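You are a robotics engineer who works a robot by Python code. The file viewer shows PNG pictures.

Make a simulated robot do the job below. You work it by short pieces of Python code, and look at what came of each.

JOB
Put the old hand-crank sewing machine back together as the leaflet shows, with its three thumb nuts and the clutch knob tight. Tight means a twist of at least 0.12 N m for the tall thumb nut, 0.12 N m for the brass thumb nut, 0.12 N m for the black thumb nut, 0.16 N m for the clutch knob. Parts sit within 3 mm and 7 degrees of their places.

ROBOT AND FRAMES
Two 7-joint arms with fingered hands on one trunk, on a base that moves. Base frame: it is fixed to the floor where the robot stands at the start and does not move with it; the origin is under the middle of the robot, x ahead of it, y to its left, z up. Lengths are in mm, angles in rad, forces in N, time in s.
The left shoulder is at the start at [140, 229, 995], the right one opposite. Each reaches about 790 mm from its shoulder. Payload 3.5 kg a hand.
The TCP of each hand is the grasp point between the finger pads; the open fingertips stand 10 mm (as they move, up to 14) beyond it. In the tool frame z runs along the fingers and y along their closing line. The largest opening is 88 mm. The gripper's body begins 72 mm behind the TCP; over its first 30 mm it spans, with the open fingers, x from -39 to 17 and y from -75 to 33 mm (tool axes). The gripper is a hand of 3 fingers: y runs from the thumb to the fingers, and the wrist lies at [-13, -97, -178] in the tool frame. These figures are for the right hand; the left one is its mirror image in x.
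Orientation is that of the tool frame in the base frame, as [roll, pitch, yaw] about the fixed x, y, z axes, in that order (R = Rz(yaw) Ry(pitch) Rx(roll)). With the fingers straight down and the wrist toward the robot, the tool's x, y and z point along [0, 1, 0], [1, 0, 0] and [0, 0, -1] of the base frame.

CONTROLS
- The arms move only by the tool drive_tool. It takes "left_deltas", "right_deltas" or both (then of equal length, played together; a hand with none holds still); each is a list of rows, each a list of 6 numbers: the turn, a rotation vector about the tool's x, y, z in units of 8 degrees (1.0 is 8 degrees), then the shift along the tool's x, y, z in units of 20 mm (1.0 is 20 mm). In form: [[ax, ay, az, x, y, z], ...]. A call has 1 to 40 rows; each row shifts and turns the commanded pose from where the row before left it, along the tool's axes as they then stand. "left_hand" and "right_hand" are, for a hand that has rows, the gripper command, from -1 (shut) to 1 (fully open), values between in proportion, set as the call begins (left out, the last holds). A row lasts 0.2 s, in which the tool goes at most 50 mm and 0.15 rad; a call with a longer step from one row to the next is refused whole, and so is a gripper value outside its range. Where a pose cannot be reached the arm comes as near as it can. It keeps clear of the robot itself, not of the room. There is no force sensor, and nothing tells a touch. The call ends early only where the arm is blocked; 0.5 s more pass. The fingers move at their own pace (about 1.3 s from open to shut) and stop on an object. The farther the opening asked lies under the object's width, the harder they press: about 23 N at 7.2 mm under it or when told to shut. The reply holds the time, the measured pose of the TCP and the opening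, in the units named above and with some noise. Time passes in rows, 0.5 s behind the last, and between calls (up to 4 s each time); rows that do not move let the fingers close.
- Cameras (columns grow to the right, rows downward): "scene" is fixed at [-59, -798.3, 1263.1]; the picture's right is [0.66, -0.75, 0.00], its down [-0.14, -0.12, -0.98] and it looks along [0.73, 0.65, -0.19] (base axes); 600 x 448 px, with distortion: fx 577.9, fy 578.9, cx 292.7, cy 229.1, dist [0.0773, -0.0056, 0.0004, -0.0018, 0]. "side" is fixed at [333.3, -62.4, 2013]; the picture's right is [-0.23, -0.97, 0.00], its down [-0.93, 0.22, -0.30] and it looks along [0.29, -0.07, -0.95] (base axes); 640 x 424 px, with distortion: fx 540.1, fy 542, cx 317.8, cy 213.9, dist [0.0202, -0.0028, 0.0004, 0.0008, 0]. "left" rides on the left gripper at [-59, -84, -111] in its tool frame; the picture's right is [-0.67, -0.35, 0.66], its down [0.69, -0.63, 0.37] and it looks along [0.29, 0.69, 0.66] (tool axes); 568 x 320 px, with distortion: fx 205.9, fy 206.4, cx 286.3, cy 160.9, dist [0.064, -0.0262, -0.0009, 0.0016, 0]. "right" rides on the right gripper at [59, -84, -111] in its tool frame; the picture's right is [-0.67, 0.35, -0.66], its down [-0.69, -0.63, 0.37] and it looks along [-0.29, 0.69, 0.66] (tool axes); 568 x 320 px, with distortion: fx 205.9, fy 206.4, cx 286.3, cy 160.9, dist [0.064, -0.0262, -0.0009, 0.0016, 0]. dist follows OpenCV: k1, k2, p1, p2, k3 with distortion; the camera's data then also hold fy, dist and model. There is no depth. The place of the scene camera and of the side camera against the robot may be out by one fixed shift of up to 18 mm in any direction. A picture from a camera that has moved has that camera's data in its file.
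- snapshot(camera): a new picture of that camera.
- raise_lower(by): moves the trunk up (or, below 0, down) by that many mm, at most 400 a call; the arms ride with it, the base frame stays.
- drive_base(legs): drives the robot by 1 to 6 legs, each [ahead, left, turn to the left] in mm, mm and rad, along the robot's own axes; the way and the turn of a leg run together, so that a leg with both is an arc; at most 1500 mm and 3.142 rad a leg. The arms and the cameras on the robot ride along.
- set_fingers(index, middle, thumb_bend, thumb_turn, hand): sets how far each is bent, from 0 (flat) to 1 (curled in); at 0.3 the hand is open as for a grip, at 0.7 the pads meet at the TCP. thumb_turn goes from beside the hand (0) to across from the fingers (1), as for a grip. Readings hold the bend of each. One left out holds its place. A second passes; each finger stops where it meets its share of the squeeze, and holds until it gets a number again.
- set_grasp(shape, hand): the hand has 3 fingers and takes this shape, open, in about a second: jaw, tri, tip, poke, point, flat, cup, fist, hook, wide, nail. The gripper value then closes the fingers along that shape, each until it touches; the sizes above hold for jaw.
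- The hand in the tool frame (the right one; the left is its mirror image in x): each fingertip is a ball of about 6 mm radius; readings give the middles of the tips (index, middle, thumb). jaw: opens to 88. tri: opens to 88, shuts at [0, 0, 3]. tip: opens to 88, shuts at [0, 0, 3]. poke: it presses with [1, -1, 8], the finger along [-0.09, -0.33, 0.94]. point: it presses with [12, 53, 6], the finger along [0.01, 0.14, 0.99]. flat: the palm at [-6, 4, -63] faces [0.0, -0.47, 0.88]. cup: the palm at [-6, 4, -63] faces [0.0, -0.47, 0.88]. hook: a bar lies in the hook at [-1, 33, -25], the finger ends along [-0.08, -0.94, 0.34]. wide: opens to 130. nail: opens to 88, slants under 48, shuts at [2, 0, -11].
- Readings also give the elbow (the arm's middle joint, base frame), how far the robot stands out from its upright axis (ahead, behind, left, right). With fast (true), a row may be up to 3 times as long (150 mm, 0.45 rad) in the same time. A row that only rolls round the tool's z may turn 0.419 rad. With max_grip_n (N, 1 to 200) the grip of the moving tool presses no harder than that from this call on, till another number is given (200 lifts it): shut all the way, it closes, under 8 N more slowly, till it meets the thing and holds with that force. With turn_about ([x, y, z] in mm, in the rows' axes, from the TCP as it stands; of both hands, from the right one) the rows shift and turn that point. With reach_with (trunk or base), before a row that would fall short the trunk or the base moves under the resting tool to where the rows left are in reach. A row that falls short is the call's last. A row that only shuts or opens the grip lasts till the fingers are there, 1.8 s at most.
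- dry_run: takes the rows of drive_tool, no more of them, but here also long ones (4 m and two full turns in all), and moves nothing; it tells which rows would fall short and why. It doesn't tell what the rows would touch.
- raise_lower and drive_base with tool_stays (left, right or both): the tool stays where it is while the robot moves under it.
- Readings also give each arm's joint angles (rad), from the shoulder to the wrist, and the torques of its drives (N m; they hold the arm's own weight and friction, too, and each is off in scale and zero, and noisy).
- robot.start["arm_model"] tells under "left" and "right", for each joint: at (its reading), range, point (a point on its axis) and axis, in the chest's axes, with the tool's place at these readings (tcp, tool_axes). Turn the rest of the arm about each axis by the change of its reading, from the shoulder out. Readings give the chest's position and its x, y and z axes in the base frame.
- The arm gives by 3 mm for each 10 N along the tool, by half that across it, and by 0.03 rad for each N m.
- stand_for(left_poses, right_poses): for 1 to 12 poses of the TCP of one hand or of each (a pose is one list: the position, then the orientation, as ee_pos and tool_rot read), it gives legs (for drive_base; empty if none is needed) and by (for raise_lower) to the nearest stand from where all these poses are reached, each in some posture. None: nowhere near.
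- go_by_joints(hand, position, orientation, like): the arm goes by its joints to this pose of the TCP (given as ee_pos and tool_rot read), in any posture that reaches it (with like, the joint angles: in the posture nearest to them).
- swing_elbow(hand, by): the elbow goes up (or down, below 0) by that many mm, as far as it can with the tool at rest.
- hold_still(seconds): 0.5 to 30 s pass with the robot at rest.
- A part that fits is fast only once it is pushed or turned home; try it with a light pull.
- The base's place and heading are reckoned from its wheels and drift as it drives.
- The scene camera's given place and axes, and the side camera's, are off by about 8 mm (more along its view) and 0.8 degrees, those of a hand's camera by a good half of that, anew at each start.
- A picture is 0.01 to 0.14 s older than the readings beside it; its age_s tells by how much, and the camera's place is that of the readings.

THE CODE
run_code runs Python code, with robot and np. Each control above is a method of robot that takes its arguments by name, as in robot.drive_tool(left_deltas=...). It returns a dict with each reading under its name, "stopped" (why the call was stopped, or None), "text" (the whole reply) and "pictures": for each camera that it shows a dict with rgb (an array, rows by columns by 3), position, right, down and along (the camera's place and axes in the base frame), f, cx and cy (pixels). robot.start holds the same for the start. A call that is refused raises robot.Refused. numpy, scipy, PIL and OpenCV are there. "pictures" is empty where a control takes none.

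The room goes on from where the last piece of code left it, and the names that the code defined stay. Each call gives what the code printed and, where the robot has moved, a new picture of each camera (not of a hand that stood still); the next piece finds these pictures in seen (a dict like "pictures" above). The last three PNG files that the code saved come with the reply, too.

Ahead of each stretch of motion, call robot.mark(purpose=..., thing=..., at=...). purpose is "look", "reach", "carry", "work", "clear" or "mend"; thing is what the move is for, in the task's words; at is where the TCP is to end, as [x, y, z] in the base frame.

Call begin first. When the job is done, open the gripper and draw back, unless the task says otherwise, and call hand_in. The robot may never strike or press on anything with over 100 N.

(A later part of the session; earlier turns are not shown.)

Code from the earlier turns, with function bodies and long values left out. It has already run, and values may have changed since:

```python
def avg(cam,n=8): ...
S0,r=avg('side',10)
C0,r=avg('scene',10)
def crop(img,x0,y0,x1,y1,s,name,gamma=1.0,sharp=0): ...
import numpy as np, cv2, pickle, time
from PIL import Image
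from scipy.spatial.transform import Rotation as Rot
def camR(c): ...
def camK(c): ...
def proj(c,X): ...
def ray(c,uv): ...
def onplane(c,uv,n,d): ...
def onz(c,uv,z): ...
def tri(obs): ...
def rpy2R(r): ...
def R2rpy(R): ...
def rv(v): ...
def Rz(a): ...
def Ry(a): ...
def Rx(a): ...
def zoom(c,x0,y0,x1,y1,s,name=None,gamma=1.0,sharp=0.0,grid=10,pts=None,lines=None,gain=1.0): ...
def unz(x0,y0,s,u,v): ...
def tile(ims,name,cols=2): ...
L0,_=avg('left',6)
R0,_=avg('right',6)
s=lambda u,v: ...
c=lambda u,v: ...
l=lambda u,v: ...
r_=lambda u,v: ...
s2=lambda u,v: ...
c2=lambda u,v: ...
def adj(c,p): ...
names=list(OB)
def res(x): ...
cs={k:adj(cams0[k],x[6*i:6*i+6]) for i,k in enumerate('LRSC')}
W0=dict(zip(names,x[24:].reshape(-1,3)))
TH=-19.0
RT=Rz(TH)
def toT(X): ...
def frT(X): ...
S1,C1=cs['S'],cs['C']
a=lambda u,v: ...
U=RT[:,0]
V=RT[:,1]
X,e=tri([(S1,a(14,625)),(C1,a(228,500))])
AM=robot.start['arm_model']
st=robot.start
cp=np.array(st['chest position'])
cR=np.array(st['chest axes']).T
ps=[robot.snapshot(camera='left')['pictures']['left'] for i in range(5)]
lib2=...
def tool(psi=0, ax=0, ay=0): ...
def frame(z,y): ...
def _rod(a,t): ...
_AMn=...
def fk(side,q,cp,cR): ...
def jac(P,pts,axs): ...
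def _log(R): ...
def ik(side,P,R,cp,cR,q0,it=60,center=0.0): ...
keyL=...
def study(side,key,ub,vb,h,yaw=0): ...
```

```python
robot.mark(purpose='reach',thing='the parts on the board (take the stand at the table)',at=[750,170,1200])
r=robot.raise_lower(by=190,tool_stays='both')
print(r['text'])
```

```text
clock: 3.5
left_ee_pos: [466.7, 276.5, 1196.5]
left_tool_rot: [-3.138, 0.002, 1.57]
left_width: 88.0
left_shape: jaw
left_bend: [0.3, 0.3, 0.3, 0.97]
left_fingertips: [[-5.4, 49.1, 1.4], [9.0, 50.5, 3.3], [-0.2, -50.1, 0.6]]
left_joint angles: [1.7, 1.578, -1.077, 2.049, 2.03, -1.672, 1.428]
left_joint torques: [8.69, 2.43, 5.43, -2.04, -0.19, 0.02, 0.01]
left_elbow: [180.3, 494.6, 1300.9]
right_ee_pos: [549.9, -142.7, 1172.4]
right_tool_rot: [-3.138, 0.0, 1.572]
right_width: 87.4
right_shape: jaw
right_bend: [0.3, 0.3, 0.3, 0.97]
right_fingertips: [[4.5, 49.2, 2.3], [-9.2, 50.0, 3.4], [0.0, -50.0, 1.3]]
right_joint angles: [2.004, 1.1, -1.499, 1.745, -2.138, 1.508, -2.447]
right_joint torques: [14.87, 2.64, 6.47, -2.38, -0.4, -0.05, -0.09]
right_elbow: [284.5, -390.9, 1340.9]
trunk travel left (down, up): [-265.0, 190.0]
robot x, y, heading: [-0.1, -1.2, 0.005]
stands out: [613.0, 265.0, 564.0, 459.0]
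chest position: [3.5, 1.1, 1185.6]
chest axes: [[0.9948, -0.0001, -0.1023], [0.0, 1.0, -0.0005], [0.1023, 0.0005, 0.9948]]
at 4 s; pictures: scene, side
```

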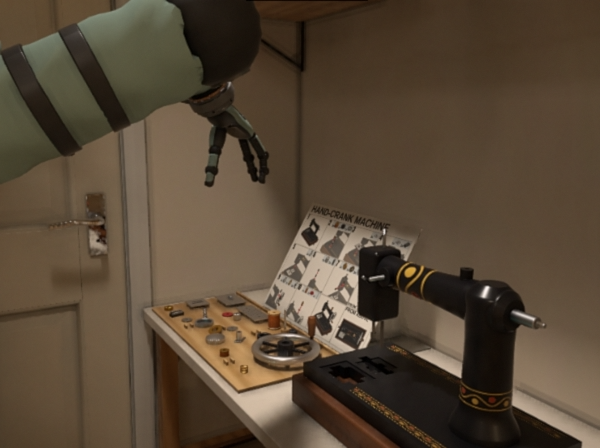

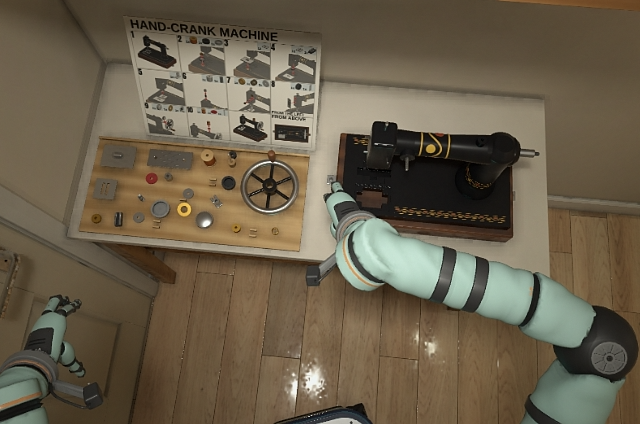

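```python
S0b,_=avg('side',4); C0b,_=avg('scene',4); rB=r
tgt=frT([235,40,0]); h0=r['robot x, y, heading'][2]; th=np.radians(TH)-h0
d=Rz(-np.degrees(h0))@(tgt-np.array([*r['robot x, y, heading'][:2],0]))
# arc: displacement = V(th) @ [a,b]
Vm=np.array([[np.sin(th),-(1-np.cos(th))],[1-np.cos(th),np.sin(th)]])/th
ab=np.linalg.solve(Vm,d[:2]); print(tgt,ab,th)
r=robot.drive_base(legs=[[float(ab[0]),float(ab[1]),float(th)]])
print(r['text']); print(toT([*r['robot x, y, heading'][:2],0]))
```

```text
[235.22 -38.69   0.  ] [239.41   1.28] -0.33661255787892264
clock: 6.0
left_ee_pos: [765.5, 56.8, 1197.1]
left_tool_rot: [-3.14, 0.003, 1.218]
left_width: 88.0
left_shape: jaw
left_bend: [0.3, 0.3, 0.3, 0.97]
left_fingertips: [[-5.4, 49.1, 1.4], [9.0, 50.5, 3.3], [-0.2, -50.1, 0.6]]
left_joint angles: [1.702, 1.58, -1.077, 2.051, 2.032, -1.674, 1.428]
left_joint torques: [8.88, 2.98, 5.53, -2.01, -0.18, 0.06, 0.04]
left_elbow: [572.2, 363.2, 1300.2]
right_ee_pos: [697.8, -362.8, 1172.4]
right_tool_rot: [-3.138, 0.001, 1.216]
right_width: 87.4
right_shape: jaw
right_bend: [0.3, 0.3, 0.3, 0.97]
right_fingertips: [[4.5, 49.2, 2.3], [-9.2, 50.0, 3.4], [0.0, -50.0, 1.3]]
right_joint angles: [2.005, 1.101, -1.499, 1.749, -2.138, 1.51, -2.445]
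right_joint torques: [14.54, 2.73, 6.41, -2.4, -0.46, -0.02, -0.07]
right_elbow: [361.6, -503.6, 1338.1]
trunk travel left (down, up): [-262.0, 192.0]
robot x, y, heading: [236.2, -38.6, -0.353]
stands out: [613.0, 264.0, 564.0, 460.0]
chest position: [235.8, -41.7, 1186.6]
chest axes: [[0.9332, -0.3444, -0.1028], [0.3462, 0.9382, -0.0005], [0.0966, -0.0352, 0.9947]]
[235.9  40.4   0. ]
at 6 s; pictures: scene, right, left, side
```

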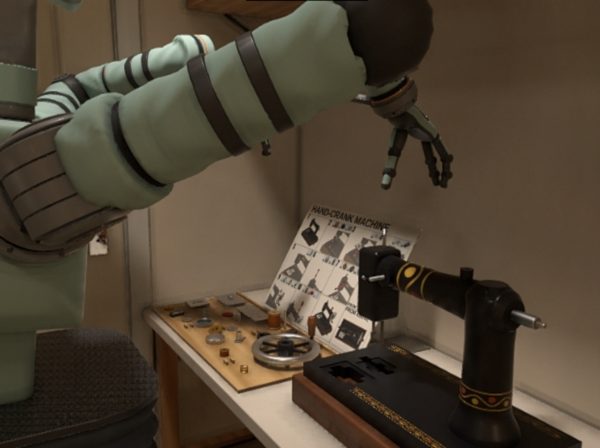

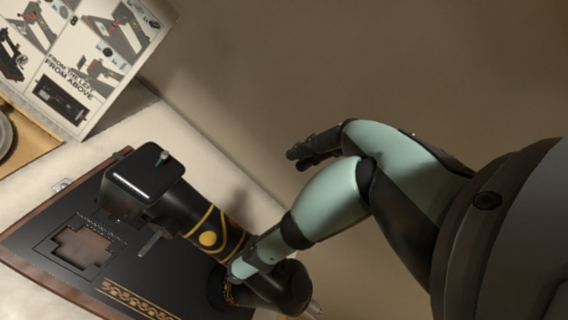

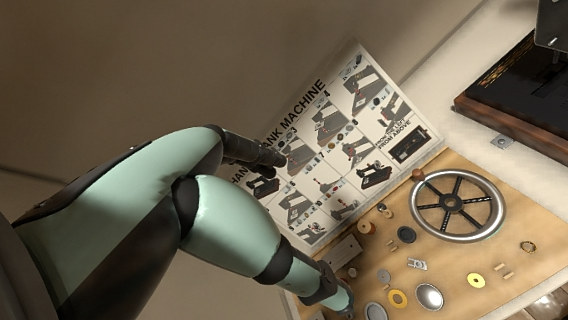

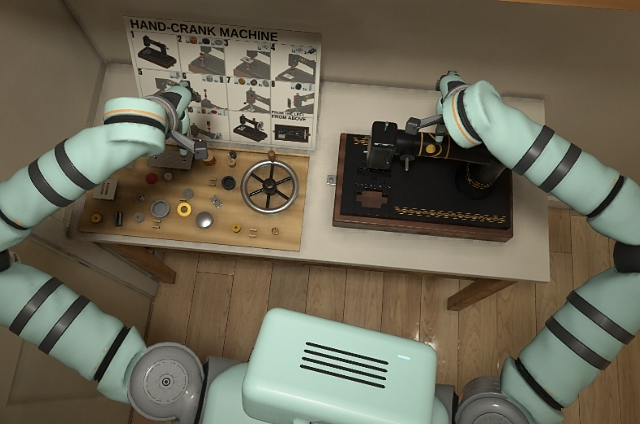

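```python
rC=r
L1,_=avg('left',6); R1,_=avg('right',6); S1c,_=avg('side',4); C1c,_=avg('scene',4)
for v in (-80,-40,0,40,80,120): print(v,toT(onplane(C1,[158,390],V,v)),toT(onplane(C1,[140,350],V,v)),toT(onplane(C1,[88,250],V,v)),toT(onplane(C1,[80,328],V,v)))
print('head front',[toT(onz(S1,[350,325],z)) for z in (1500,1550,1600)])
zoom(C1c,0,200,300,448,4,'a.png',0.6,0.3,20)
zoom(R1,0,130,220,320,7,'b.png',0.6,0.3,10)
zoom(L1,240,30,568,320,4.5,'c.png',0.7,0.3,20)
```

```text
-80 [397.09 -80.   917.83] [376.14 -80.   976.09] [ 321.75  -80.   1109.43] [ 308.18  -80.   1017.84]
-40 [409.11 -40.   897.69] [386.94 -40.   959.35] [ 329.37  -40.   1100.48] [ 315.01  -40.   1003.54]
0 [421.14  -0.   877.55] [397.74  -0.   942.61] [ 336.99   -0.   1091.53] [321.83  -0.   989.24]
40 [433.16  40.   857.4 ] [408.54  40.   925.87] [ 344.61   40.   1082.59] [328.66  40.   974.94]
80 [445.19  80.   837.26] [419.34  80.   909.13] [ 352.23   80.   1073.64] [335.49  80.   960.65]
120 [457.21 120.   817.11] [430.14 120.   892.39] [ 359.85  120.   1064.7 ] [342.32 120.   946.35]
head front [array([ 366.47,   26.57, 1500.  ]), array([ 361.09,   29.11, 1550.  ]), array([ 355.71,   31.66, 1600.  ])]
at 6 s; pictures: a.png, b.png, c.png
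```

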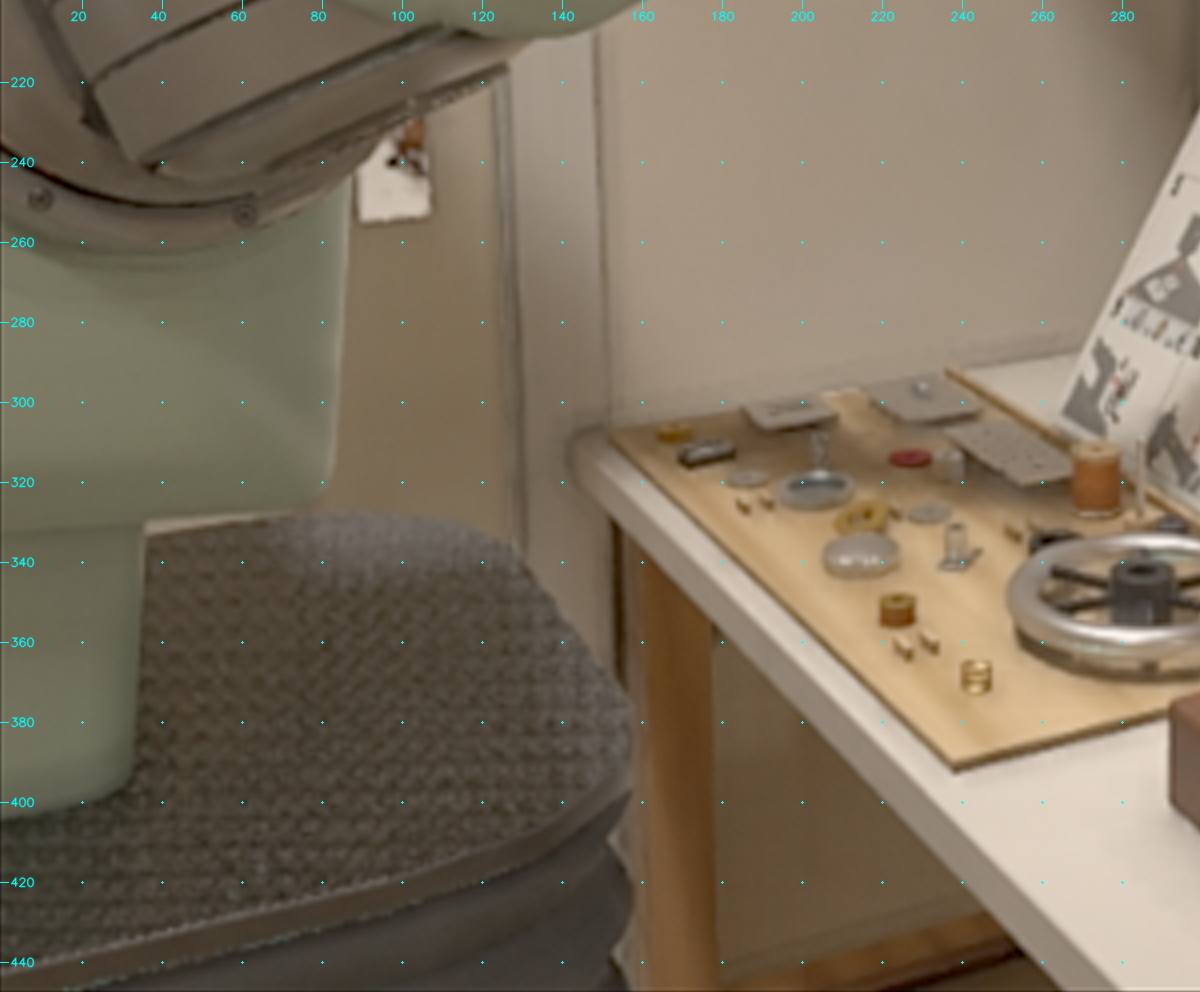

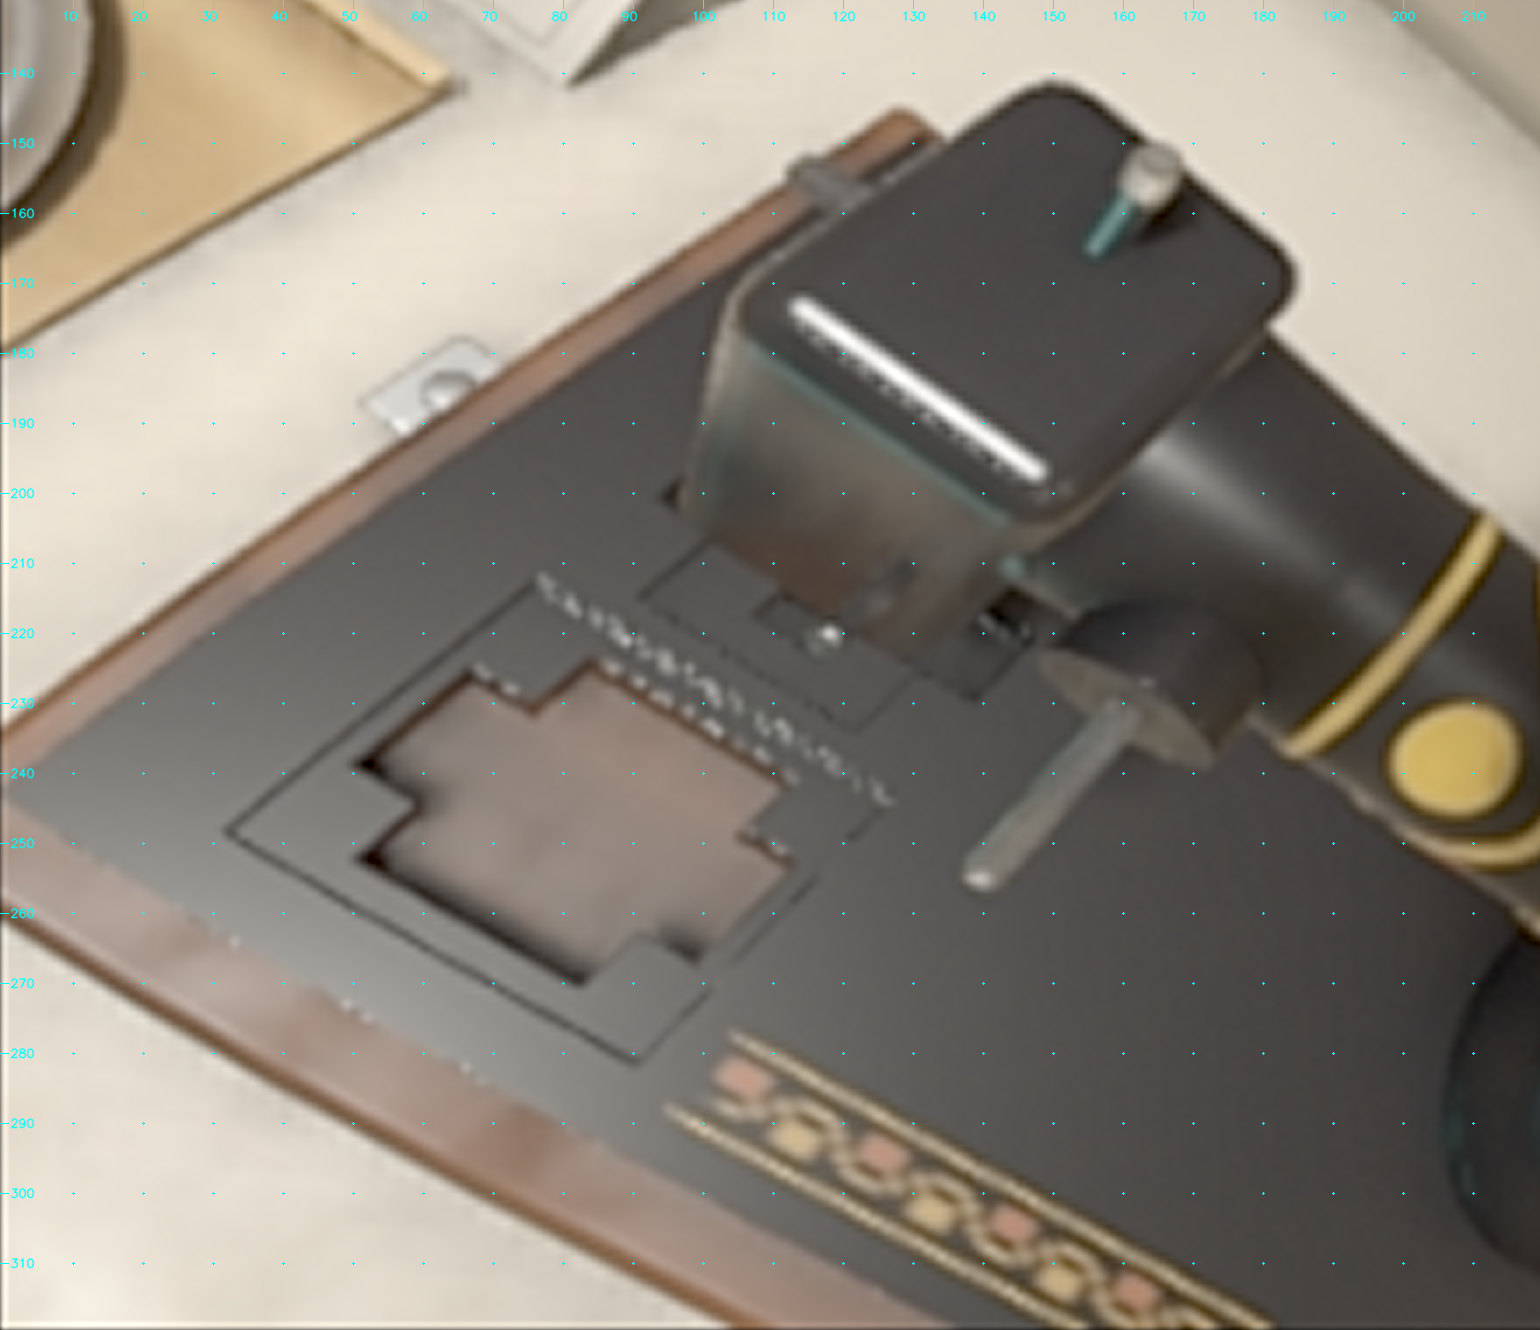

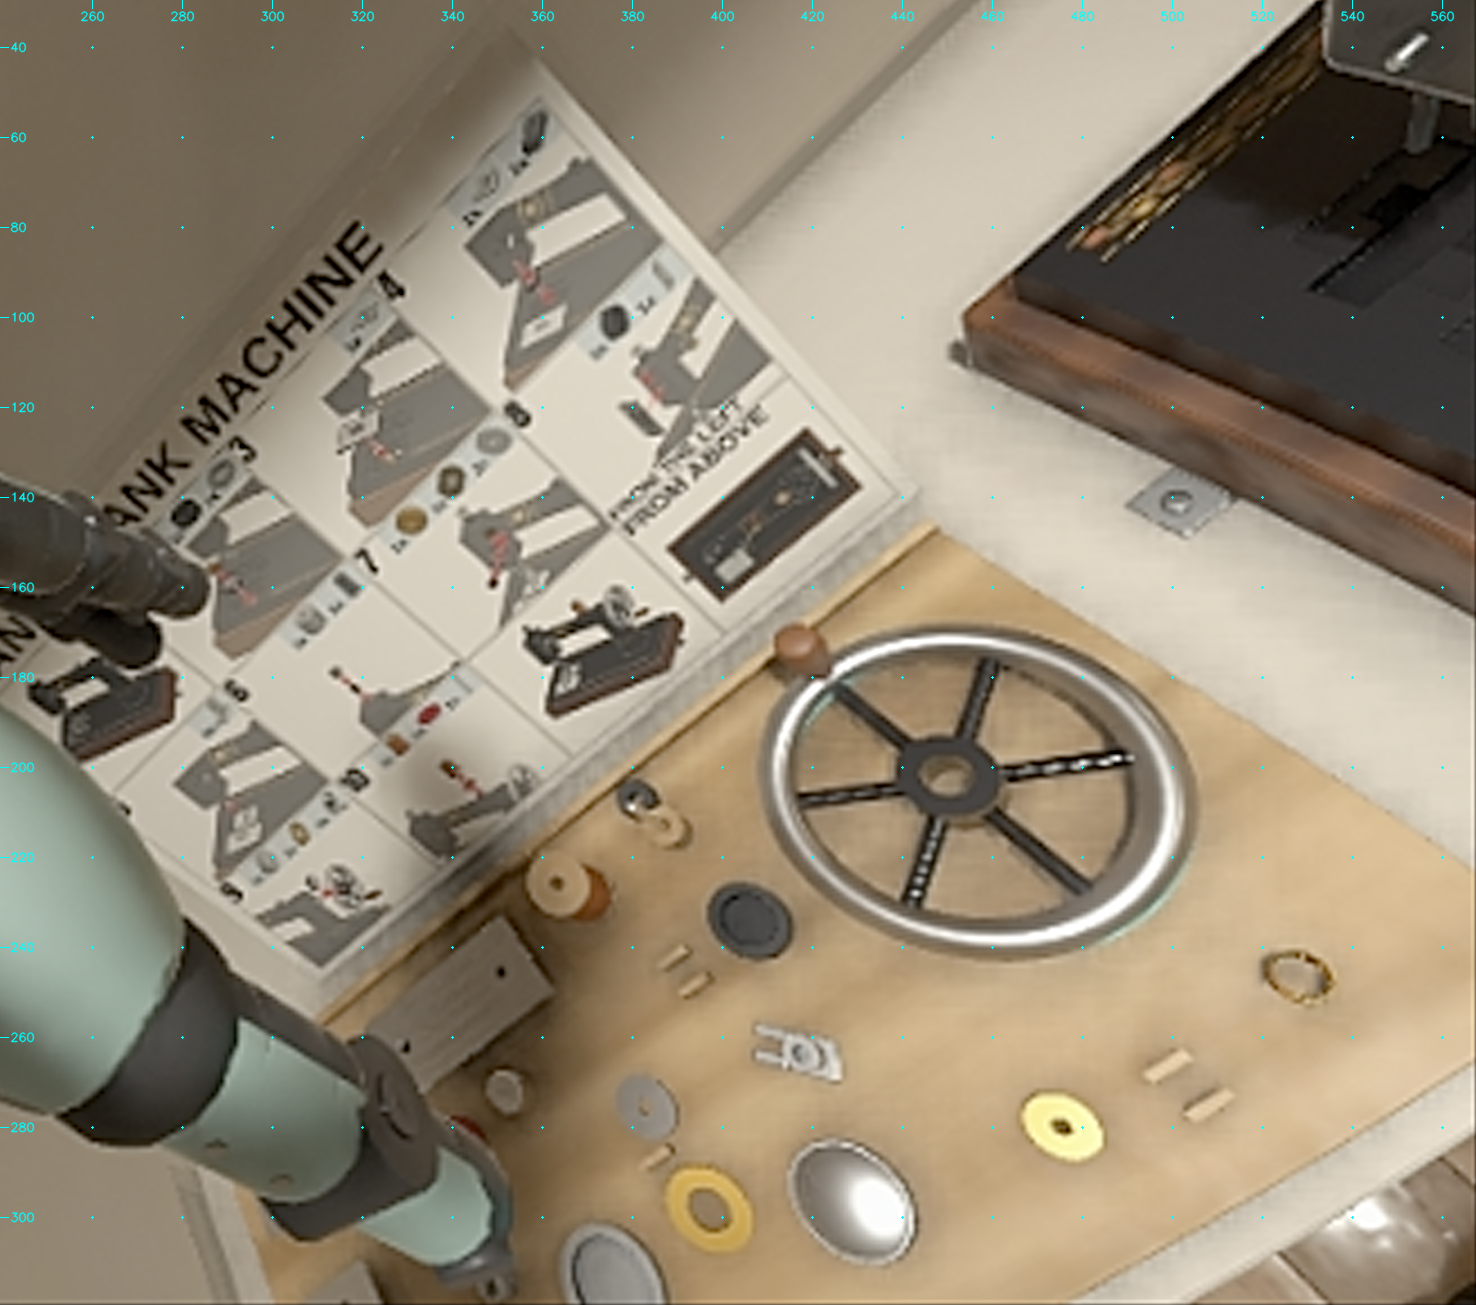

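```python
r=robot.drive_base(legs=[[70,0,0.0]])
print(r['text']); print(toT([*r['robot x, y, heading'][:2],0])); rD=r
L2,_=avg('left',6); R2,_=avg('right',6); S2c,_=avg('side',4); C2c,_=avg('scene',4)
```

```text
clock: 7.6
left_ee_pos: [832.5, 30.3, 1196.3]
left_tool_rot: [-3.137, 0.001, 1.216]
left_width: 88.0
left_shape: jaw
left_bend: [0.3, 0.3, 0.3, 0.97]
left_fingertips: [[-5.4, 49.1, 1.4], [9.0, 50.5, 3.3], [-0.2, -50.1, 0.6]]
left_joint angles: [1.702, 1.58, -1.077, 2.053, 2.033, -1.674, 1.429]
left_joint torques: [9.15, 2.75, 5.59, -2.33, -0.15, 0.05, 0.01]
left_elbow: [639.4, 337.2, 1299.0]
right_ee_pos: [764.9, -388.4, 1172.1]
right_tool_rot: [-3.136, 0.001, 1.216]
right_width: 87.4
right_shape: jaw
right_bend: [0.3, 0.3, 0.3, 0.97]
right_fingertips: [[4.5, 49.2, 2.3], [-9.2, 50.0, 3.4], [0.0, -50.0, 1.3]]
right_joint angles: [2.007, 1.101, -1.497, 1.751, -2.138, 1.511, -2.445]
right_joint torques: [14.7, 2.59, 6.83, -2.73, -0.47, -0.08, -0.19]
right_elbow: [425.7, -527.7, 1341.1]
trunk travel left (down, up): [-262.0, 193.0]
robot x, y, heading: [297.1, -67.8, -0.354]
stands out: [615.0, 261.0, 564.0, 460.0]
chest position: [304.1, -66.6, 1185.3]
chest axes: [[0.9327, -0.345, -0.1053], [0.3469, 0.9379, -0.0005], [0.0989, -0.036, 0.9944]]
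[302.99  32.62   0.  ]
at 8 s; pictures: scene, right, left, side
```

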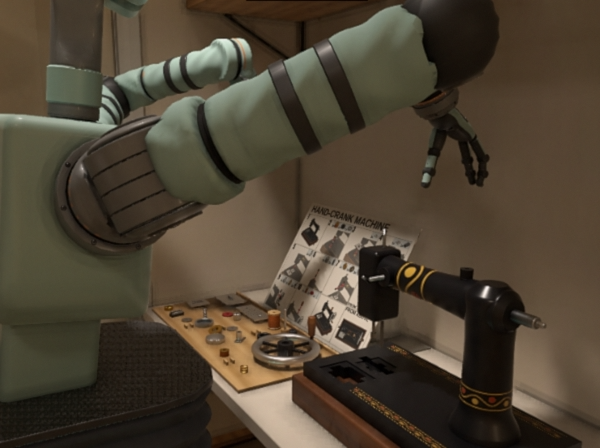

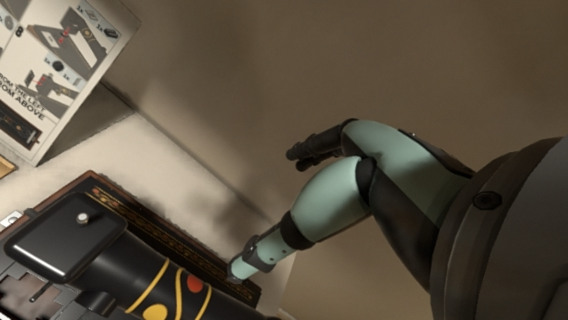

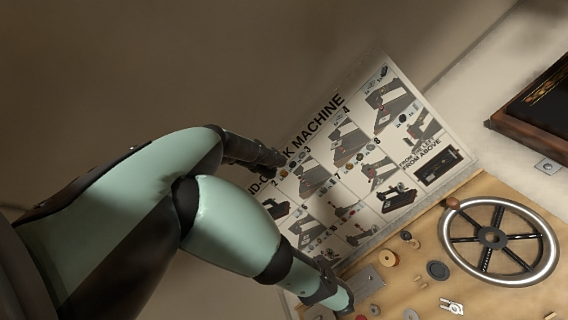

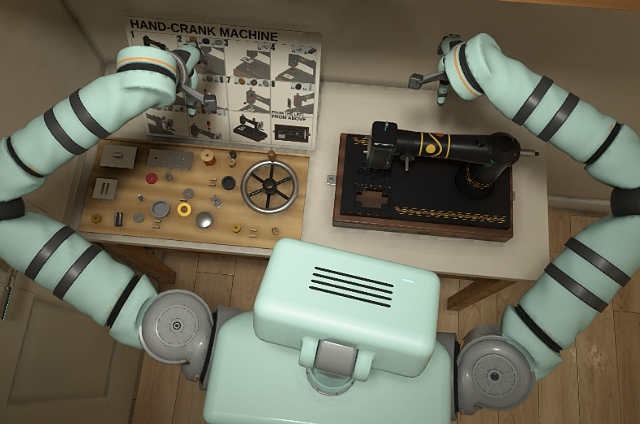

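```python
def pose(r,sd): return np.array(r[sd+'_ee_pos'],float),rpy2R(r[sd+'_tool_rot'])
def ov(c,r,sd):
    P,R=pose(r,sd); m=1 if sd=='right' else -1
    pts={f't{i}':proj(c,P+R@np.array(t)) for i,t in enumerate(r[sd+'_fingertips'])}
    pts['cam']=proj(c,P+R@np.array([59*m,-84,-111])); pts['wr']=proj(c,P+R@np.array([-13*m,-97,-178])); pts['tcp']=proj(c,P)
    return pts
def wc(c,src):
    q=dict(src); q.update({k:c[k] for k in ('position','right','down','along')}); return q
a1=zoom(wc(C1,C0b),170,60,300,200,5,None,0.55,0.3,20,ov(C1,rB,'right'))
a2=zoom(wc(C1,C1c),340,60,470,200,5,None,0.55,0.3,20,ov(C1,rC,'right'))
a3=zoom(wc(S1,S0b),0,280,130,420,5,None,0.7,0.3,20,ov(S1,rB,'left'))
a4=zoom(wc(S1,S2c),395,15,525,155,5,None,0.7,0.3,20,ov(S1,rD,'right'))
tile([a1,a2,a3,a4],'a.png',2)
d=robot.dry_run(left_deltas=[[0,0,0,0,-2,2]]*3); print(d)
```

```text
{'stopped': None, 'text': 'left hand would fall short: row 3 (row 3: joint 4 at its end (1 is at the shoulder); short by 34.0 mm and 0.0 rad; another posture of the arm reaches the last pose; with reach_with the robot looks for a place from which the rows are in reach)\nleft fingertips at the last pose, as now bent (base frame): [[760.0, 52.0, 1076.0], [766.0, 64.0, 1075.0], [669.0, 91.0, 1078.0]]', 'left hand would fall short': 'row 3 (row 3: joint 4 at its end (1 is at the shoulder); short by 34.0 mm and 0.0 rad; another posture of the arm reaches the last pose; with reach_with the robot looks for a place from which the rows are in reach)', 'left fingertips at the last pose, as now bent (base frame)': [[760.0, 52.0, 1076.0], [766.0, 64.0, 1075.0], [669.0, 91.0, 1078.0]], 'pictures': {}}
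at 8 s; pictures: scene, side, a.png
```

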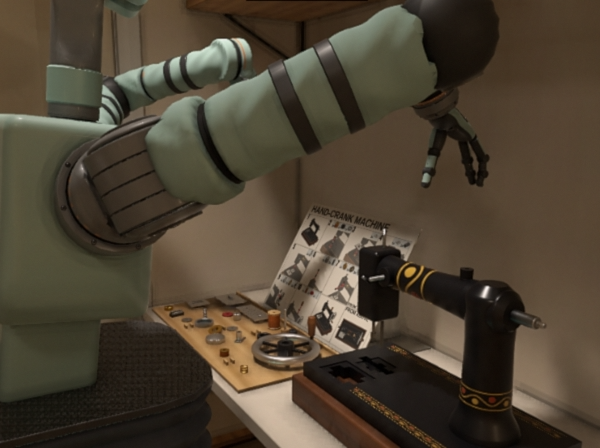

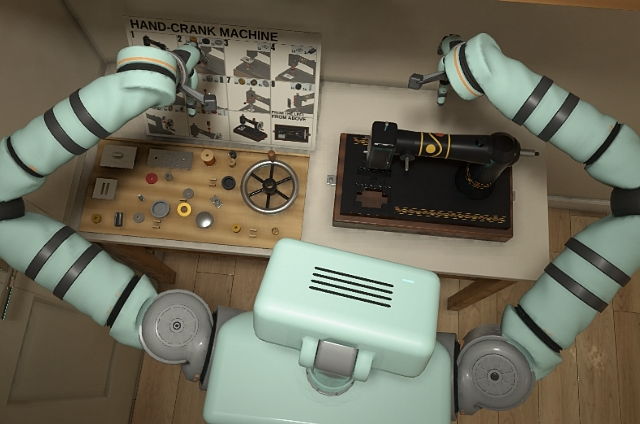

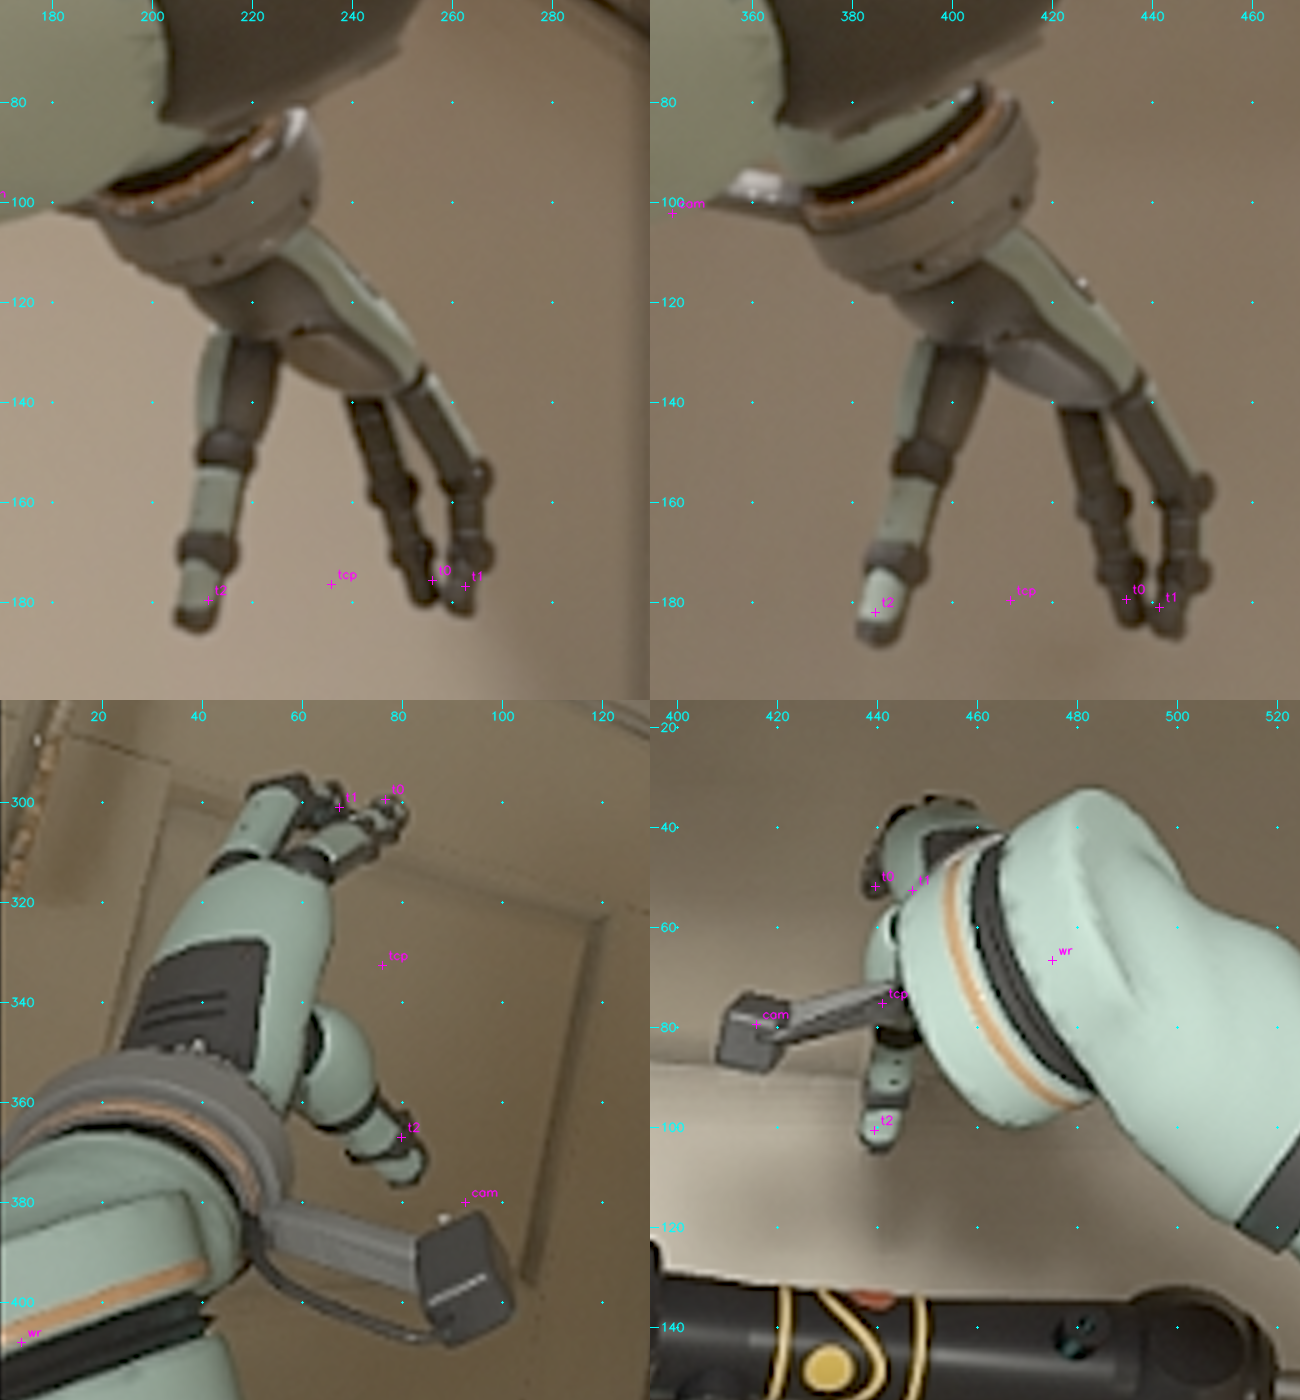

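```python
lib3=r'''
from scipy.interpolate import CubicSpline, PchipInterpolator
from scipy.spatial.transform import RotationSpline, Slerp
MIR={'left':-1,'right':1}
def poseT(r,sd): return toT(r[sd+'_ee_pos']),RT.T@rpy2R(r[sd+'_tool_rot'])
def chestT(r): 
    R=np.array(r['chest axes']).T; u,s,vt=np.linalg.svd(R)
    return toT(r['chest position']),RT.T@(u@vt)
def path(P0,R0,wps,v=35,w=0.12,nmin=2,ease=True):
    Ps=np.array([P0]+[np.asarray(p,float) for p,_ in wps]); Rs=[R0]+[R for _,R in wps]
    d=np.array([max(np.linalg.norm(Ps[i+1]-Ps[i])/v,np.linalg.norm(_log(Rs[i+1]@Rs[i].T))/w,1e-3) for i in range(len(wps))])
    t=np.r_[0,np.cumsum(d)]
    fp=PchipInterpolator(t,Ps) if len(wps)>1 else (lambda s: Ps[0]+np.outer(s/t[-1],Ps[1]-Ps[0]))
    fr=Slerp(t,Rot.from_matrix(np.array(Rs)))
    n=max(nmin,int(np.ceil(t[-1]))+(1 if ease and t[-1]>2 else 0))
    while True:
        st=np.ones(n)
        if ease and n>=4: st[0]=0.55; st[-1]=0.4; st[-2]=0.8
        s=np.clip(np.cumsum(st)/st.sum()*t[-1],0,t[-1])
        P=fp(s); R=fr(s).as_matrix()
        PP=np.vstack([P0,P]); RR=[R0]+list(R)
        if np.linalg.norm(np.diff(PP,axis=0),axis=1).max()<49 and max(np.linalg.norm(_log(RR[i+1]@RR[i].T)) for i in range(n))<0.147: break
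        n+=1
    return list(zip(P,R))
def rows_of(P0,R0,seq):
    out=[]
    for P,R in seq:
        out.append([float(x) for x in np.r_[np.degrees(Rot.from_matrix(R0.T@R).as_rotvec())/8,R0.T@(P-P0)/20]]); P0,R0=P,R
    return out
def sd_box(X,lo,hi):
    lo=np.array(lo,float);hi=np.array(hi,float); q=np.abs(X-(lo+hi)/2)-(hi-lo)/2
    return np.linalg.norm(np.maximum(q,0),axis=-1)+np.minimum(q.max(-1),0)
def sd_cap(X,a,b,r):
    a=np.array(a,float);b=np.array(b,float); t=np.clip((X-a)@(b-a)/((b-a)@(b-a)),0,1)
    return np.linalg.norm(X-a-t[:,None]*(b-a),axis=1)-r
def sd_cyl(X,a,b,r):
    a=np.array(a,float);b=np.array(b,float); L=np.linalg.norm(b-a); n=(b-a)/L; h=(X-(a+b)/2)@n
    q=np.stack([np.linalg.norm(X-(a+b)/2-h[:,None]*n,axis=1)-r,np.abs(h)-L/2],1)
    return np.linalg.norm(np.maximum(q,0),axis=-1)+np.minimum(q.max(-1),0)
def sd_leaf(X):
    a=np.array([853,0,778.]); e=np.array([163,0,260.]); L=np.linalg.norm(e); e/=L; n=np.array([-e[2],0,e[0]])
    Y=np.stack([(X-a)@e,X[:,1],(X-a)@n],1); return sd_box(Y,[0,105,-5],[L+3,533,1])
def seg(a,b,r0,r1,n): 
    a=np.array(a,float);b=np.array(b,float); t=np.linspace(0,1,n)[:,None]
    return np.c_[a+(b-a)*t,r0+(r1-r0)*t]
def hand_spheres(sd,w=88):
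    m=MIR[sd]; h=w/2+6; G={}
    k=np.clip(w/88,0,1.3)
    G['tips']=np.array([[5,h,3,6.5],[-9,h,3,6.5],[0,-h,2,6.5]],float)
    f=[]
    for x0,x1 in ((5,7),(-9,-16)):
        d=[x0*0.8+x1*0.2,h+8-6*k,-10]; p=[x0*0.45+x1*0.55,30+20*k,-28-4*k]; b=[x1,18,-65]
        f+=[seg([x0,h,3],d,6.5,8,3)[1:],seg(d,p,7.5,8.5,4),seg(p,b,8,9,6)]
    f+=[seg([0,-h,2],[0,-h-6+9*k,-13],6.5,9,3)[1:],seg([0,-h-6+9*k,-13],[3,-24-14*k,-43],8,10,5),seg([3,-24-14*k,-43],[5,-27,-80],11,14,6)]
    G['fingers']=np.vstack(f)
    G['palm']=np.vstack([seg([x,12,-68],[x,-25,-100],14,15,5) for x in (-24,-10,3)]+[seg([x,-28,-88],[x,-38,-100],15,15,2) for x in (-24,-10,3)])
    ang=np.linspace(0,2*np.pi,10,endpoint=False); e1=np.array([1,0,0.]); e2=np.array([0,0.8,-0.6])
    G['flange']=np.vstack([np.c_[np.array([-13,-50,-116.])+25*(np.outer(np.cos(ang),e1)+np.outer(np.sin(ang),e2)),np.full(10,14)],[[-13,-72,-145,42]]])
    G['cam']=np.vstack([[[62,-91,-118,20]],seg([55,-88,-122],[10,-70,-130],9,10,5),seg([60,-100,-130],[20,-95,-145],5,5,4)])
    for g in G.values(): g[:,0]*=m
    return G
def robot_spheres(sd,P,R,pts=None,w=88,held=None):
    G={k:np.c_[g[:,:3]@R.T+P,g[:,3]] for k,g in hand_spheres(sd,w).items()}
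    if held is not None: G['held']=np.c_[held[:,:3]@R.T+P,held[:,3]]
    if pts is not None:
        G['wrist']=np.array([[*pts[5],56]]); G['fore']=seg(pts[5],pts[3],48,62,8); G['elbow']=np.array([[*pts[3],70]]); G['upper']=seg(pts[3],pts[1],62,62,6)
    return G
def clear(G,skip=()):
    out={}
    for k,g in G.items():
        for n,f in OBS.items():
            if n in skip: continue
            out[(k,n)]=float((f(g[:,:3])-g[:,3]).min())
    return out
def sim(sd,seq,q0=None,r=None,w=88,skip=(),held=None,show=6,other=True):
    r=r or LAST; cp,cR=chestT(r); q=np.array(r[sd+'_joint angles'] if q0 is None else q0); worst={}; Q=[]; emax=0
    od='left' if sd=='right' else 'right'
    if other:
        Po,Ro=poseT(r,od); Go=np.vstack(list(robot_spheres(od,Po,Ro,fk(od,r[od+'_joint angles'],cp,cR)[2]).values()))
    for i,(P,R) in enumerate(seq):
        q,e,ea,pts=ik(sd,P,R,cp,cR,q,25); Q.append(q); emax=max(emax,e+ea)
        G=robot_spheres(sd,P,R,pts,w,held); cl=clear(G,skip)
        if other:
            for k,g in G.items(): cl[(k,'otherarm')]=float((np.linalg.norm(g[:,None,:3]-Go[None,:,:3],axis=2)-g[:,None,3]-Go[None,:,3]).min())
        for k,v in cl.items():
            if k not in worst or v<worst[k][0]: worst[k]=(v,i)
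    if show:
        print(sd,len(seq),'rows ikerr %.1f'%emax,'q',q,'elbow',pts[3].round(),'|',', '.join('%s/%s %.0f@%d'%(k[0],k[1],v[0],v[1]) for k,v in sorted(worst.items(),key=lambda kv:kv[1][0])[:show]))
    return q,worst,np.array(Q)
def plan(sd,wps,**k): return path(*CMD[sd],wps,**k)
def dry(sd,seq):
    d=robot.dry_run(**{sd+'_deltas':rows_of(*CMD[sd],seq)[:40]}); t=d['text'].split('\n')[0]; print('dry:',t); return t
def report(r,sds):
    for sd in sds:
        P,R=poseT(r,sd); Pc,Rc=CMD[sd]
        print(sd,'P',P.round(1),'err',(P-Pc).round(1),'rot',np.degrees(_log(R@Rc.T)).round(1),'w',r[sd+'_width'],'q',np.round(r[sd+'_joint angles'],2),'elb',toT(r[sd+'_elbow']).round(),'stop',r['stopped'])
def run(left=None,right=None,lh=None,rh=None,quiet=False,**kw):
    global LAST
    S={k:list(v) for k,v in (('left',left),('right',right)) if v is not None}
    n=max(len(v) for v in S.values())
    for v in S.values(): v+=[v[-1]]*(n-len(v))
    for i0 in range(0,n,40):
        a=dict(kw)
        for sd,v in S.items(): a[sd+'_deltas']=rows_of(*CMD[sd],v[i0:i0+40])
        if lh is not None: a['left_hand']=float(lh)
        if rh is not None: a['right_hand']=float(rh)
        r=robot.drive_tool(**a); LAST=r; HIST.append({k:v for k,v in r.items() if k!='pictures'})
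        for sd,v in S.items(): CMD[sd]=v[min(i0+39,n-1)]
        extra=[l for l in r['text'].split('\n') if not any(l.startswith(p) for p in ('clock','left_','right_','trunk travel','robot x','stands out','chest'))]
        if extra: print('NOTE',extra)
        if r['stopped']:
            report(r,S)
            for sd in S: CMD[sd]=poseT(r,sd)
            print('STOPPED',r['stopped']); return r
    if not quiet: report(r,S)
    return r
def upd(r):
    global LAST
    LAST=r; HIST.append({k:v for k,v in r.items() if k!='pictures'})
    if r['stopped']: print('STOPPED',r['stopped'])
    return r
def gv(w,wmax=88): return float(np.clip(2*w/wmax-1,-1,1))
def mark(p,t,P): robot.mark(purpose=p,thing=t,at=[float(round(x,1)) for x in frT(P)])
CAMNOM={sd:(np.array([59.*m,-84,-111]),None) for sd,m in MIR.items()}
def camT(c):
    q=dict(c)
    for k in ('position','right','down','along'): q[k]=toT(c[k])
    return q
def camtool(sd,P,R):
    p,A=CAL[sd]; q=dict(INTR); q['position']=P+R@p; q['right'],q['down'],q['along']=(R@A).T; return q
def shot(sd,name=None,n=4):
    ims=[robot.snapshot(camera=sd)['pictures'][sd] for i in range(n)]
    v=dict(f32=np.mean([i['rgb'] for i in ims],0).astype(np.float32),sd=sd,raw={k:x for k,x in ims[-1].items() if k!='rgb'},r={k:x for k,x in LAST.items() if k!='pictures'},cmd=dict(CMD))
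    if sd in MIR: v['P'],v['R']=poseT(LAST,sd)
    if name: VW[name]=v
    return v
def cam(v):
    if isinstance(v,str): v=VW[v]
    if v['sd'] in MIR: q=camtool(v['sd'],v['P']+v.get('dP',0),v.get('dR',np.eye(3))@v['R'])
    else: q=dict(FIX[v['sd']])
    q['f32']=v['f32']; return q
def circ(c,n,r,k=48):
    n=np.array(n,float); n/=np.linalg.norm(n); a=np.cross(n,[1,0,0] if abs(n[0])<0.9 else [0,1,0]); a/=np.linalg.norm(a); b=np.cross(n,a)
    t=np.linspace(0,2*np.pi,k+1); return np.array(c,float)+r*(np.outer(np.cos(t),a)+np.outer(np.sin(t),b))
def ortho(c,org,ex,ey,x0,x1,y0,y1,s,name=None,gamma=0.7,grid=10,gain=1.0,lines=None,sharp=0.0,auto=False):
    # rectified view of the plane org + x*ex + y*ey ; x grows to the right, y upward
    org,ex,ey=[np.array(a,float) for a in (org,ex,ey)]
    xs=x0+(np.arange(int(abs(x1-x0)*s))+0.5)/s*np.sign(x1-x0); ys=y1-(np.arange(int(abs(y1-y0)*s))+0.5)/s*np.sign(y1-y0)
    X=org+xs[None,:,None]*ex+ys[:,None,None]*ey; U=proj(c,X.reshape(-1,3)).reshape(len(ys),len(xs),2).astype(np.float32)
    U[((X-c['position'])@c['along'])<5]=-9
    o=cv2.remap(c['f32'].astype(np.float32),U[...,0],U[...,1],cv2.INTER_CUBIC)
    if sharp: o=o+sharp*(o-cv2.GaussianBlur(o,(0,0),s*0.8))
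    if auto: gain=250/max(np.percentile(o,99),5)
    o=(255*(np.clip(o*gain,0,255)/255)**gamma).astype(np.uint8).copy()
    T=lambda x,y:np.array([abs(x1-x0)*s*(x-x0)/(x1-x0)-0.5,abs(y1-y0)*s*(y1-y)/(y1-y0)-0.5])
    if grid:
        gx=np.arange(np.ceil(min(x0,x1)/grid)*grid,max(x0,x1),grid); gy=np.arange(np.ceil(min(y0,y1)/grid)*grid,max(y0,y1),grid)
        for x in gx:
            u=int(round(T(x,y0)[0])); cv2.line(o,(u,0),(u,6),(0,255,255),1); cv2.putText(o,'%g'%x,(u-12,18),0,0.38,(0,255,255),1,cv2.LINE_AA)
            for y in gy: cv2.circle(o,(u,int(round(T(x,y)[1]))),1,(0,255,255),-1)
        for y in gy:
            v=int(round(T(x0,y)[1])); cv2.line(o,(0,v),(6,v),(0,255,255),1); cv2.putText(o,'%g'%y,(8,v+4),0,0.38,(0,255,255),1,cv2.LINE_AA)
    if lines is not None:
        n=np.cross(ex,ey)
        for L in lines:
            col=(0,255,0)
            if isinstance(L,tuple): L,col=L
            L=np.array(L,float); D=L-c['position']; Y=c['position']+D*(((org-c['position'])@n)/(D@n))[:,None]-org
            q=np.array([T(p@ex,p@ey) for p in Y]); cv2.polylines(o,[np.round(q*16).astype(np.int32)],False,col,1,cv2.LINE_AA,4)
    if name: Image.fromarray(o).save(name)
    return o
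def top(c,z,u0,u1,v0,v1,s,name=None,**k):
    if isinstance(c,str): c=cam(c)
    return ortho(c,[0,0,z],[0,1,0],[1,0,0],v1,v0,u0,u1,s,name,**k)
def leaf(c,s=3.4,name=None,x0=535,x1=100,y0=-5,y1=312,**k):
    if isinstance(c,str): c=cam(c)
    e=np.array([160,0,260.]); e/=np.linalg.norm(e)
    return ortho(c,[857,0,778],[0,1,0],e,x0,x1,y0,y1,s,name,grid=0,**k)
def look(v,X,half=40,s=8,name=None,gamma=0.7,lines=None,pts=None,grid=10,**k):
    c=cam(v) if not (isinstance(v,dict) and 'position' in v) else v; p=proj(c,X)
    if lines is not None: lines=[(proj(c,L[0]),L[1]) if isinstance(L,tuple) else proj(c,L) for L in lines]
    if pts is not None: pts={kk:proj(c,x) for kk,x in (pts.items() if isinstance(pts,dict) else enumerate(pts))}
    p=np.round(p)
    return zoom(c,p[0]-half,p[1]-half,p[0]+half,p[1]+half,s,name,gamma,grid=grid,lines=lines,pts=pts,**k)
'''
open('lib3.py','w').write(lib3); exec(lib3)
LAST=rD; HIST=[]; VW={}
CMD={sd:poseT(rD,sd) for sd in MIR}
INTR={k:L0[k] for k in ('f','fy','cx','cy','dist')}
CAL={}
for sd,c_ in (('left',L0),('right',R0)):
    P,R=pose(robot.start,sd); CAL[sd]=(R.T@(c_['position']-P),R.T@camR(c_)); print(CAL[sd])
for sd,c_ in (('left',L2),('right',R2)):
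    P,R=pose(rD,sd); print(R.T@(c_['position']-P),np.degrees(_log(R.T@camR(c_)@CAL[sd][1].T)))
CAL0={k:(v[0].copy(),v[1].copy()) for k,v in CAL.items()}
FIX={'side':camT(S1),'scene':camT(C1)}
def mkv(name,c_,sd,r):
    v=dict(f32=c_['f32'],sd=sd,raw={k:x for k,x in c_.items() if k not in('rgb','f32')},r={k:x for k,x in r.items() if k!='pictures'})
    if sd in MIR: v['P'],v['R']=poseT(r,sd)
    VW[name]=v
mkv('L0',L0,'left',robot.start); mkv('R0',R0,'right',robot.start); mkv('L1',L1,'left',rC); mkv('R1',R1,'right',rC); mkv('L2',L2,'left',rD); mkv('R2',R2,'right',rD)
mkv('S0',S0,'side',robot.start); mkv('C0',C0b,'scene',rB); mkv('S1',S1c,'side',rC); mkv('S2',S2c,'side',rD); mkv('C2',C2c,'scene',rD)
OBS={'table':lambda X:sd_box(X,[586,-462,745],[1058,675,779]),'wallL':lambda X:680-X[:,1],'handle':lambda X:sd_box(X,[360,610,980],[495,690,1090]),
'wallB':lambda X:1052-X[:,0],'shelf':lambda X:sd_box(X,[735,-600,1505],[1060,690,1560]),'leaflet':sd_leaf,
'plinth':lambda X:sd_box(X,[667,-366,770],[893,48,824]),'bed':lambda X:sd_box(X,[684,-352,770],[879,32,849]),
'head':lambda X:sd_box(X,[752,-62,948],[822,-10,1053]),'marm':lambda X:sd_cap(X,[787,-62,1020],[787,-280,1020],29),'pillar':lambda X:sd_cyl(X,[787,-272,849],[787,-272,1058],38),
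'topstud':lambda X:sd_cap(X,[795,-36,1050],[795,-36,1082],4),'tens':lambda X:sd_cap(X,[770,-86,1020],[728,-86,1020],4),'shaft':lambda X:sd_cap(X,[787,-290,1020],[787,-344,1020],7),
'wheel':lambda X:sd_cyl(X,[750,208,779],[750,208,810],67),'whandle':lambda X:sd_cap(X,[808,208,800],[808,208,852],8),'spool':lambda X:sd_cyl(X,[807,364,779],[807,364,821],15),
'column':lambda X:sd_box(X,[130,-110,0],[470,180,915]),'chest':lambda X:sd_box(X,[200,-130,900],[400,195,1300])}
# which part of the leaflet do candidate camera poses show?
OCC=np.array([(0,215),(150,138),(205,120),(270,138),(290,160),(277,182),(255,200),(292,238),(332,258),(358,290),(352,320),(0,320)],np.int32)
occ=np.zeros((320,568),np.uint8); cv2.fillPoly(occ,[OCC],1)
def simview(sd,P,R,src):
    c=camtool(sd,P,R); gx,gy=np.meshgrid(np.arange(568),np.arange(320)); D=ray(c,np.c_[gx.ravel(),gy.ravel()]); o=c['position']
    e=np.array([160,0,260.]); e/=np.linalg.norm(e); n=np.array([-e[2],0,e[0]])
    t1=((np.array([857,0,778])-o)@n)/(D@n); t2=(780-o[2])/D[:,2]; t3=(849-o[2])/D[:,2]
    X1=o+D*t1[:,None]; X3=o+D*t3[:,None]; t=np.where(t2>0,t2,3000.)
    t=np.where((t1>0)&(X1[:,2]>778)&(X1[:,2]<1040)&(X1[:,1]>105)&(X1[:,1]<533),t1,t)
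    t=np.where((t3>0)&(X3[:,0]>684)&(X3[:,0]<879)&(X3[:,1]<32)&(X3[:,1]>-352),t3,t)
    U=proj(src,o+D*t[:,None]).reshape(320,568,2).astype(np.float32); im=cv2.remap(src['f32'],U[...,0],U[...,1],cv2.INTER_LINEAR)
    im[(occ if sd=='left' else occ[:,::-1])>0]*=0.3
    return np.clip(im*1.3,0,255).astype(np.uint8)
def atcam(sd,C,R): return np.array(C,float)-R@CAL[sd][0],R
A=atcam('left',[775,300,1050],tool(-15,-10)); B=atcam('left',[745,470,1000],tool(-10,-10))
print(A,B)
Rp=atcam('right',[625,-165,1000],tool(40))
print(Rp)
tile([simview('left',*A,cam('S0')),simview('left',*B,cam('S0')),simview('right',*Rp,cam('S1')),simview('left',np.array([673,461,830]),tool(-20),cam('S0'))],'a.png')
```

```text
(array([ -57.59,  -84.93, -109.75]), array([[-0.67,  0.68,  0.29],
       [-0.35, -0.63,  0.69],
       [ 0.66,  0.37,  0.66]]))
(array([  57.7 ,  -85.71, -111.76]), array([[-0.67, -0.68, -0.29],
       [ 0.35, -0.63,  0.69],
       [-0.66,  0.36,  0.66]]))
[ -56.59  -84.73 -109.46] [-0.03 -0.09 -0.02]
[  58.68  -83.72 -110.09] [-0.14  0.04 -0.18]
(array([889.1 , 329.05, 956.67]), array([[ 0.26,  0.95,  0.17],
       [ 0.97, -0.25, -0.04],
       [ 0.  ,  0.17, -0.98]])) (array([856.14, 508.88, 906.67]), array([[ 0.17,  0.97,  0.17],
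       [ 0.98, -0.17, -0.03],
       [ 0.  ,  0.17, -0.98]]))
(array([ 727.75, -154.11,  888.24]), array([[-0.64,  0.77,  0.  ],
       [ 0.77,  0.64,  0.  ],
       [ 0.  ,  0.  , -1.  ]]))
at 8 s; pictures: a.png
```

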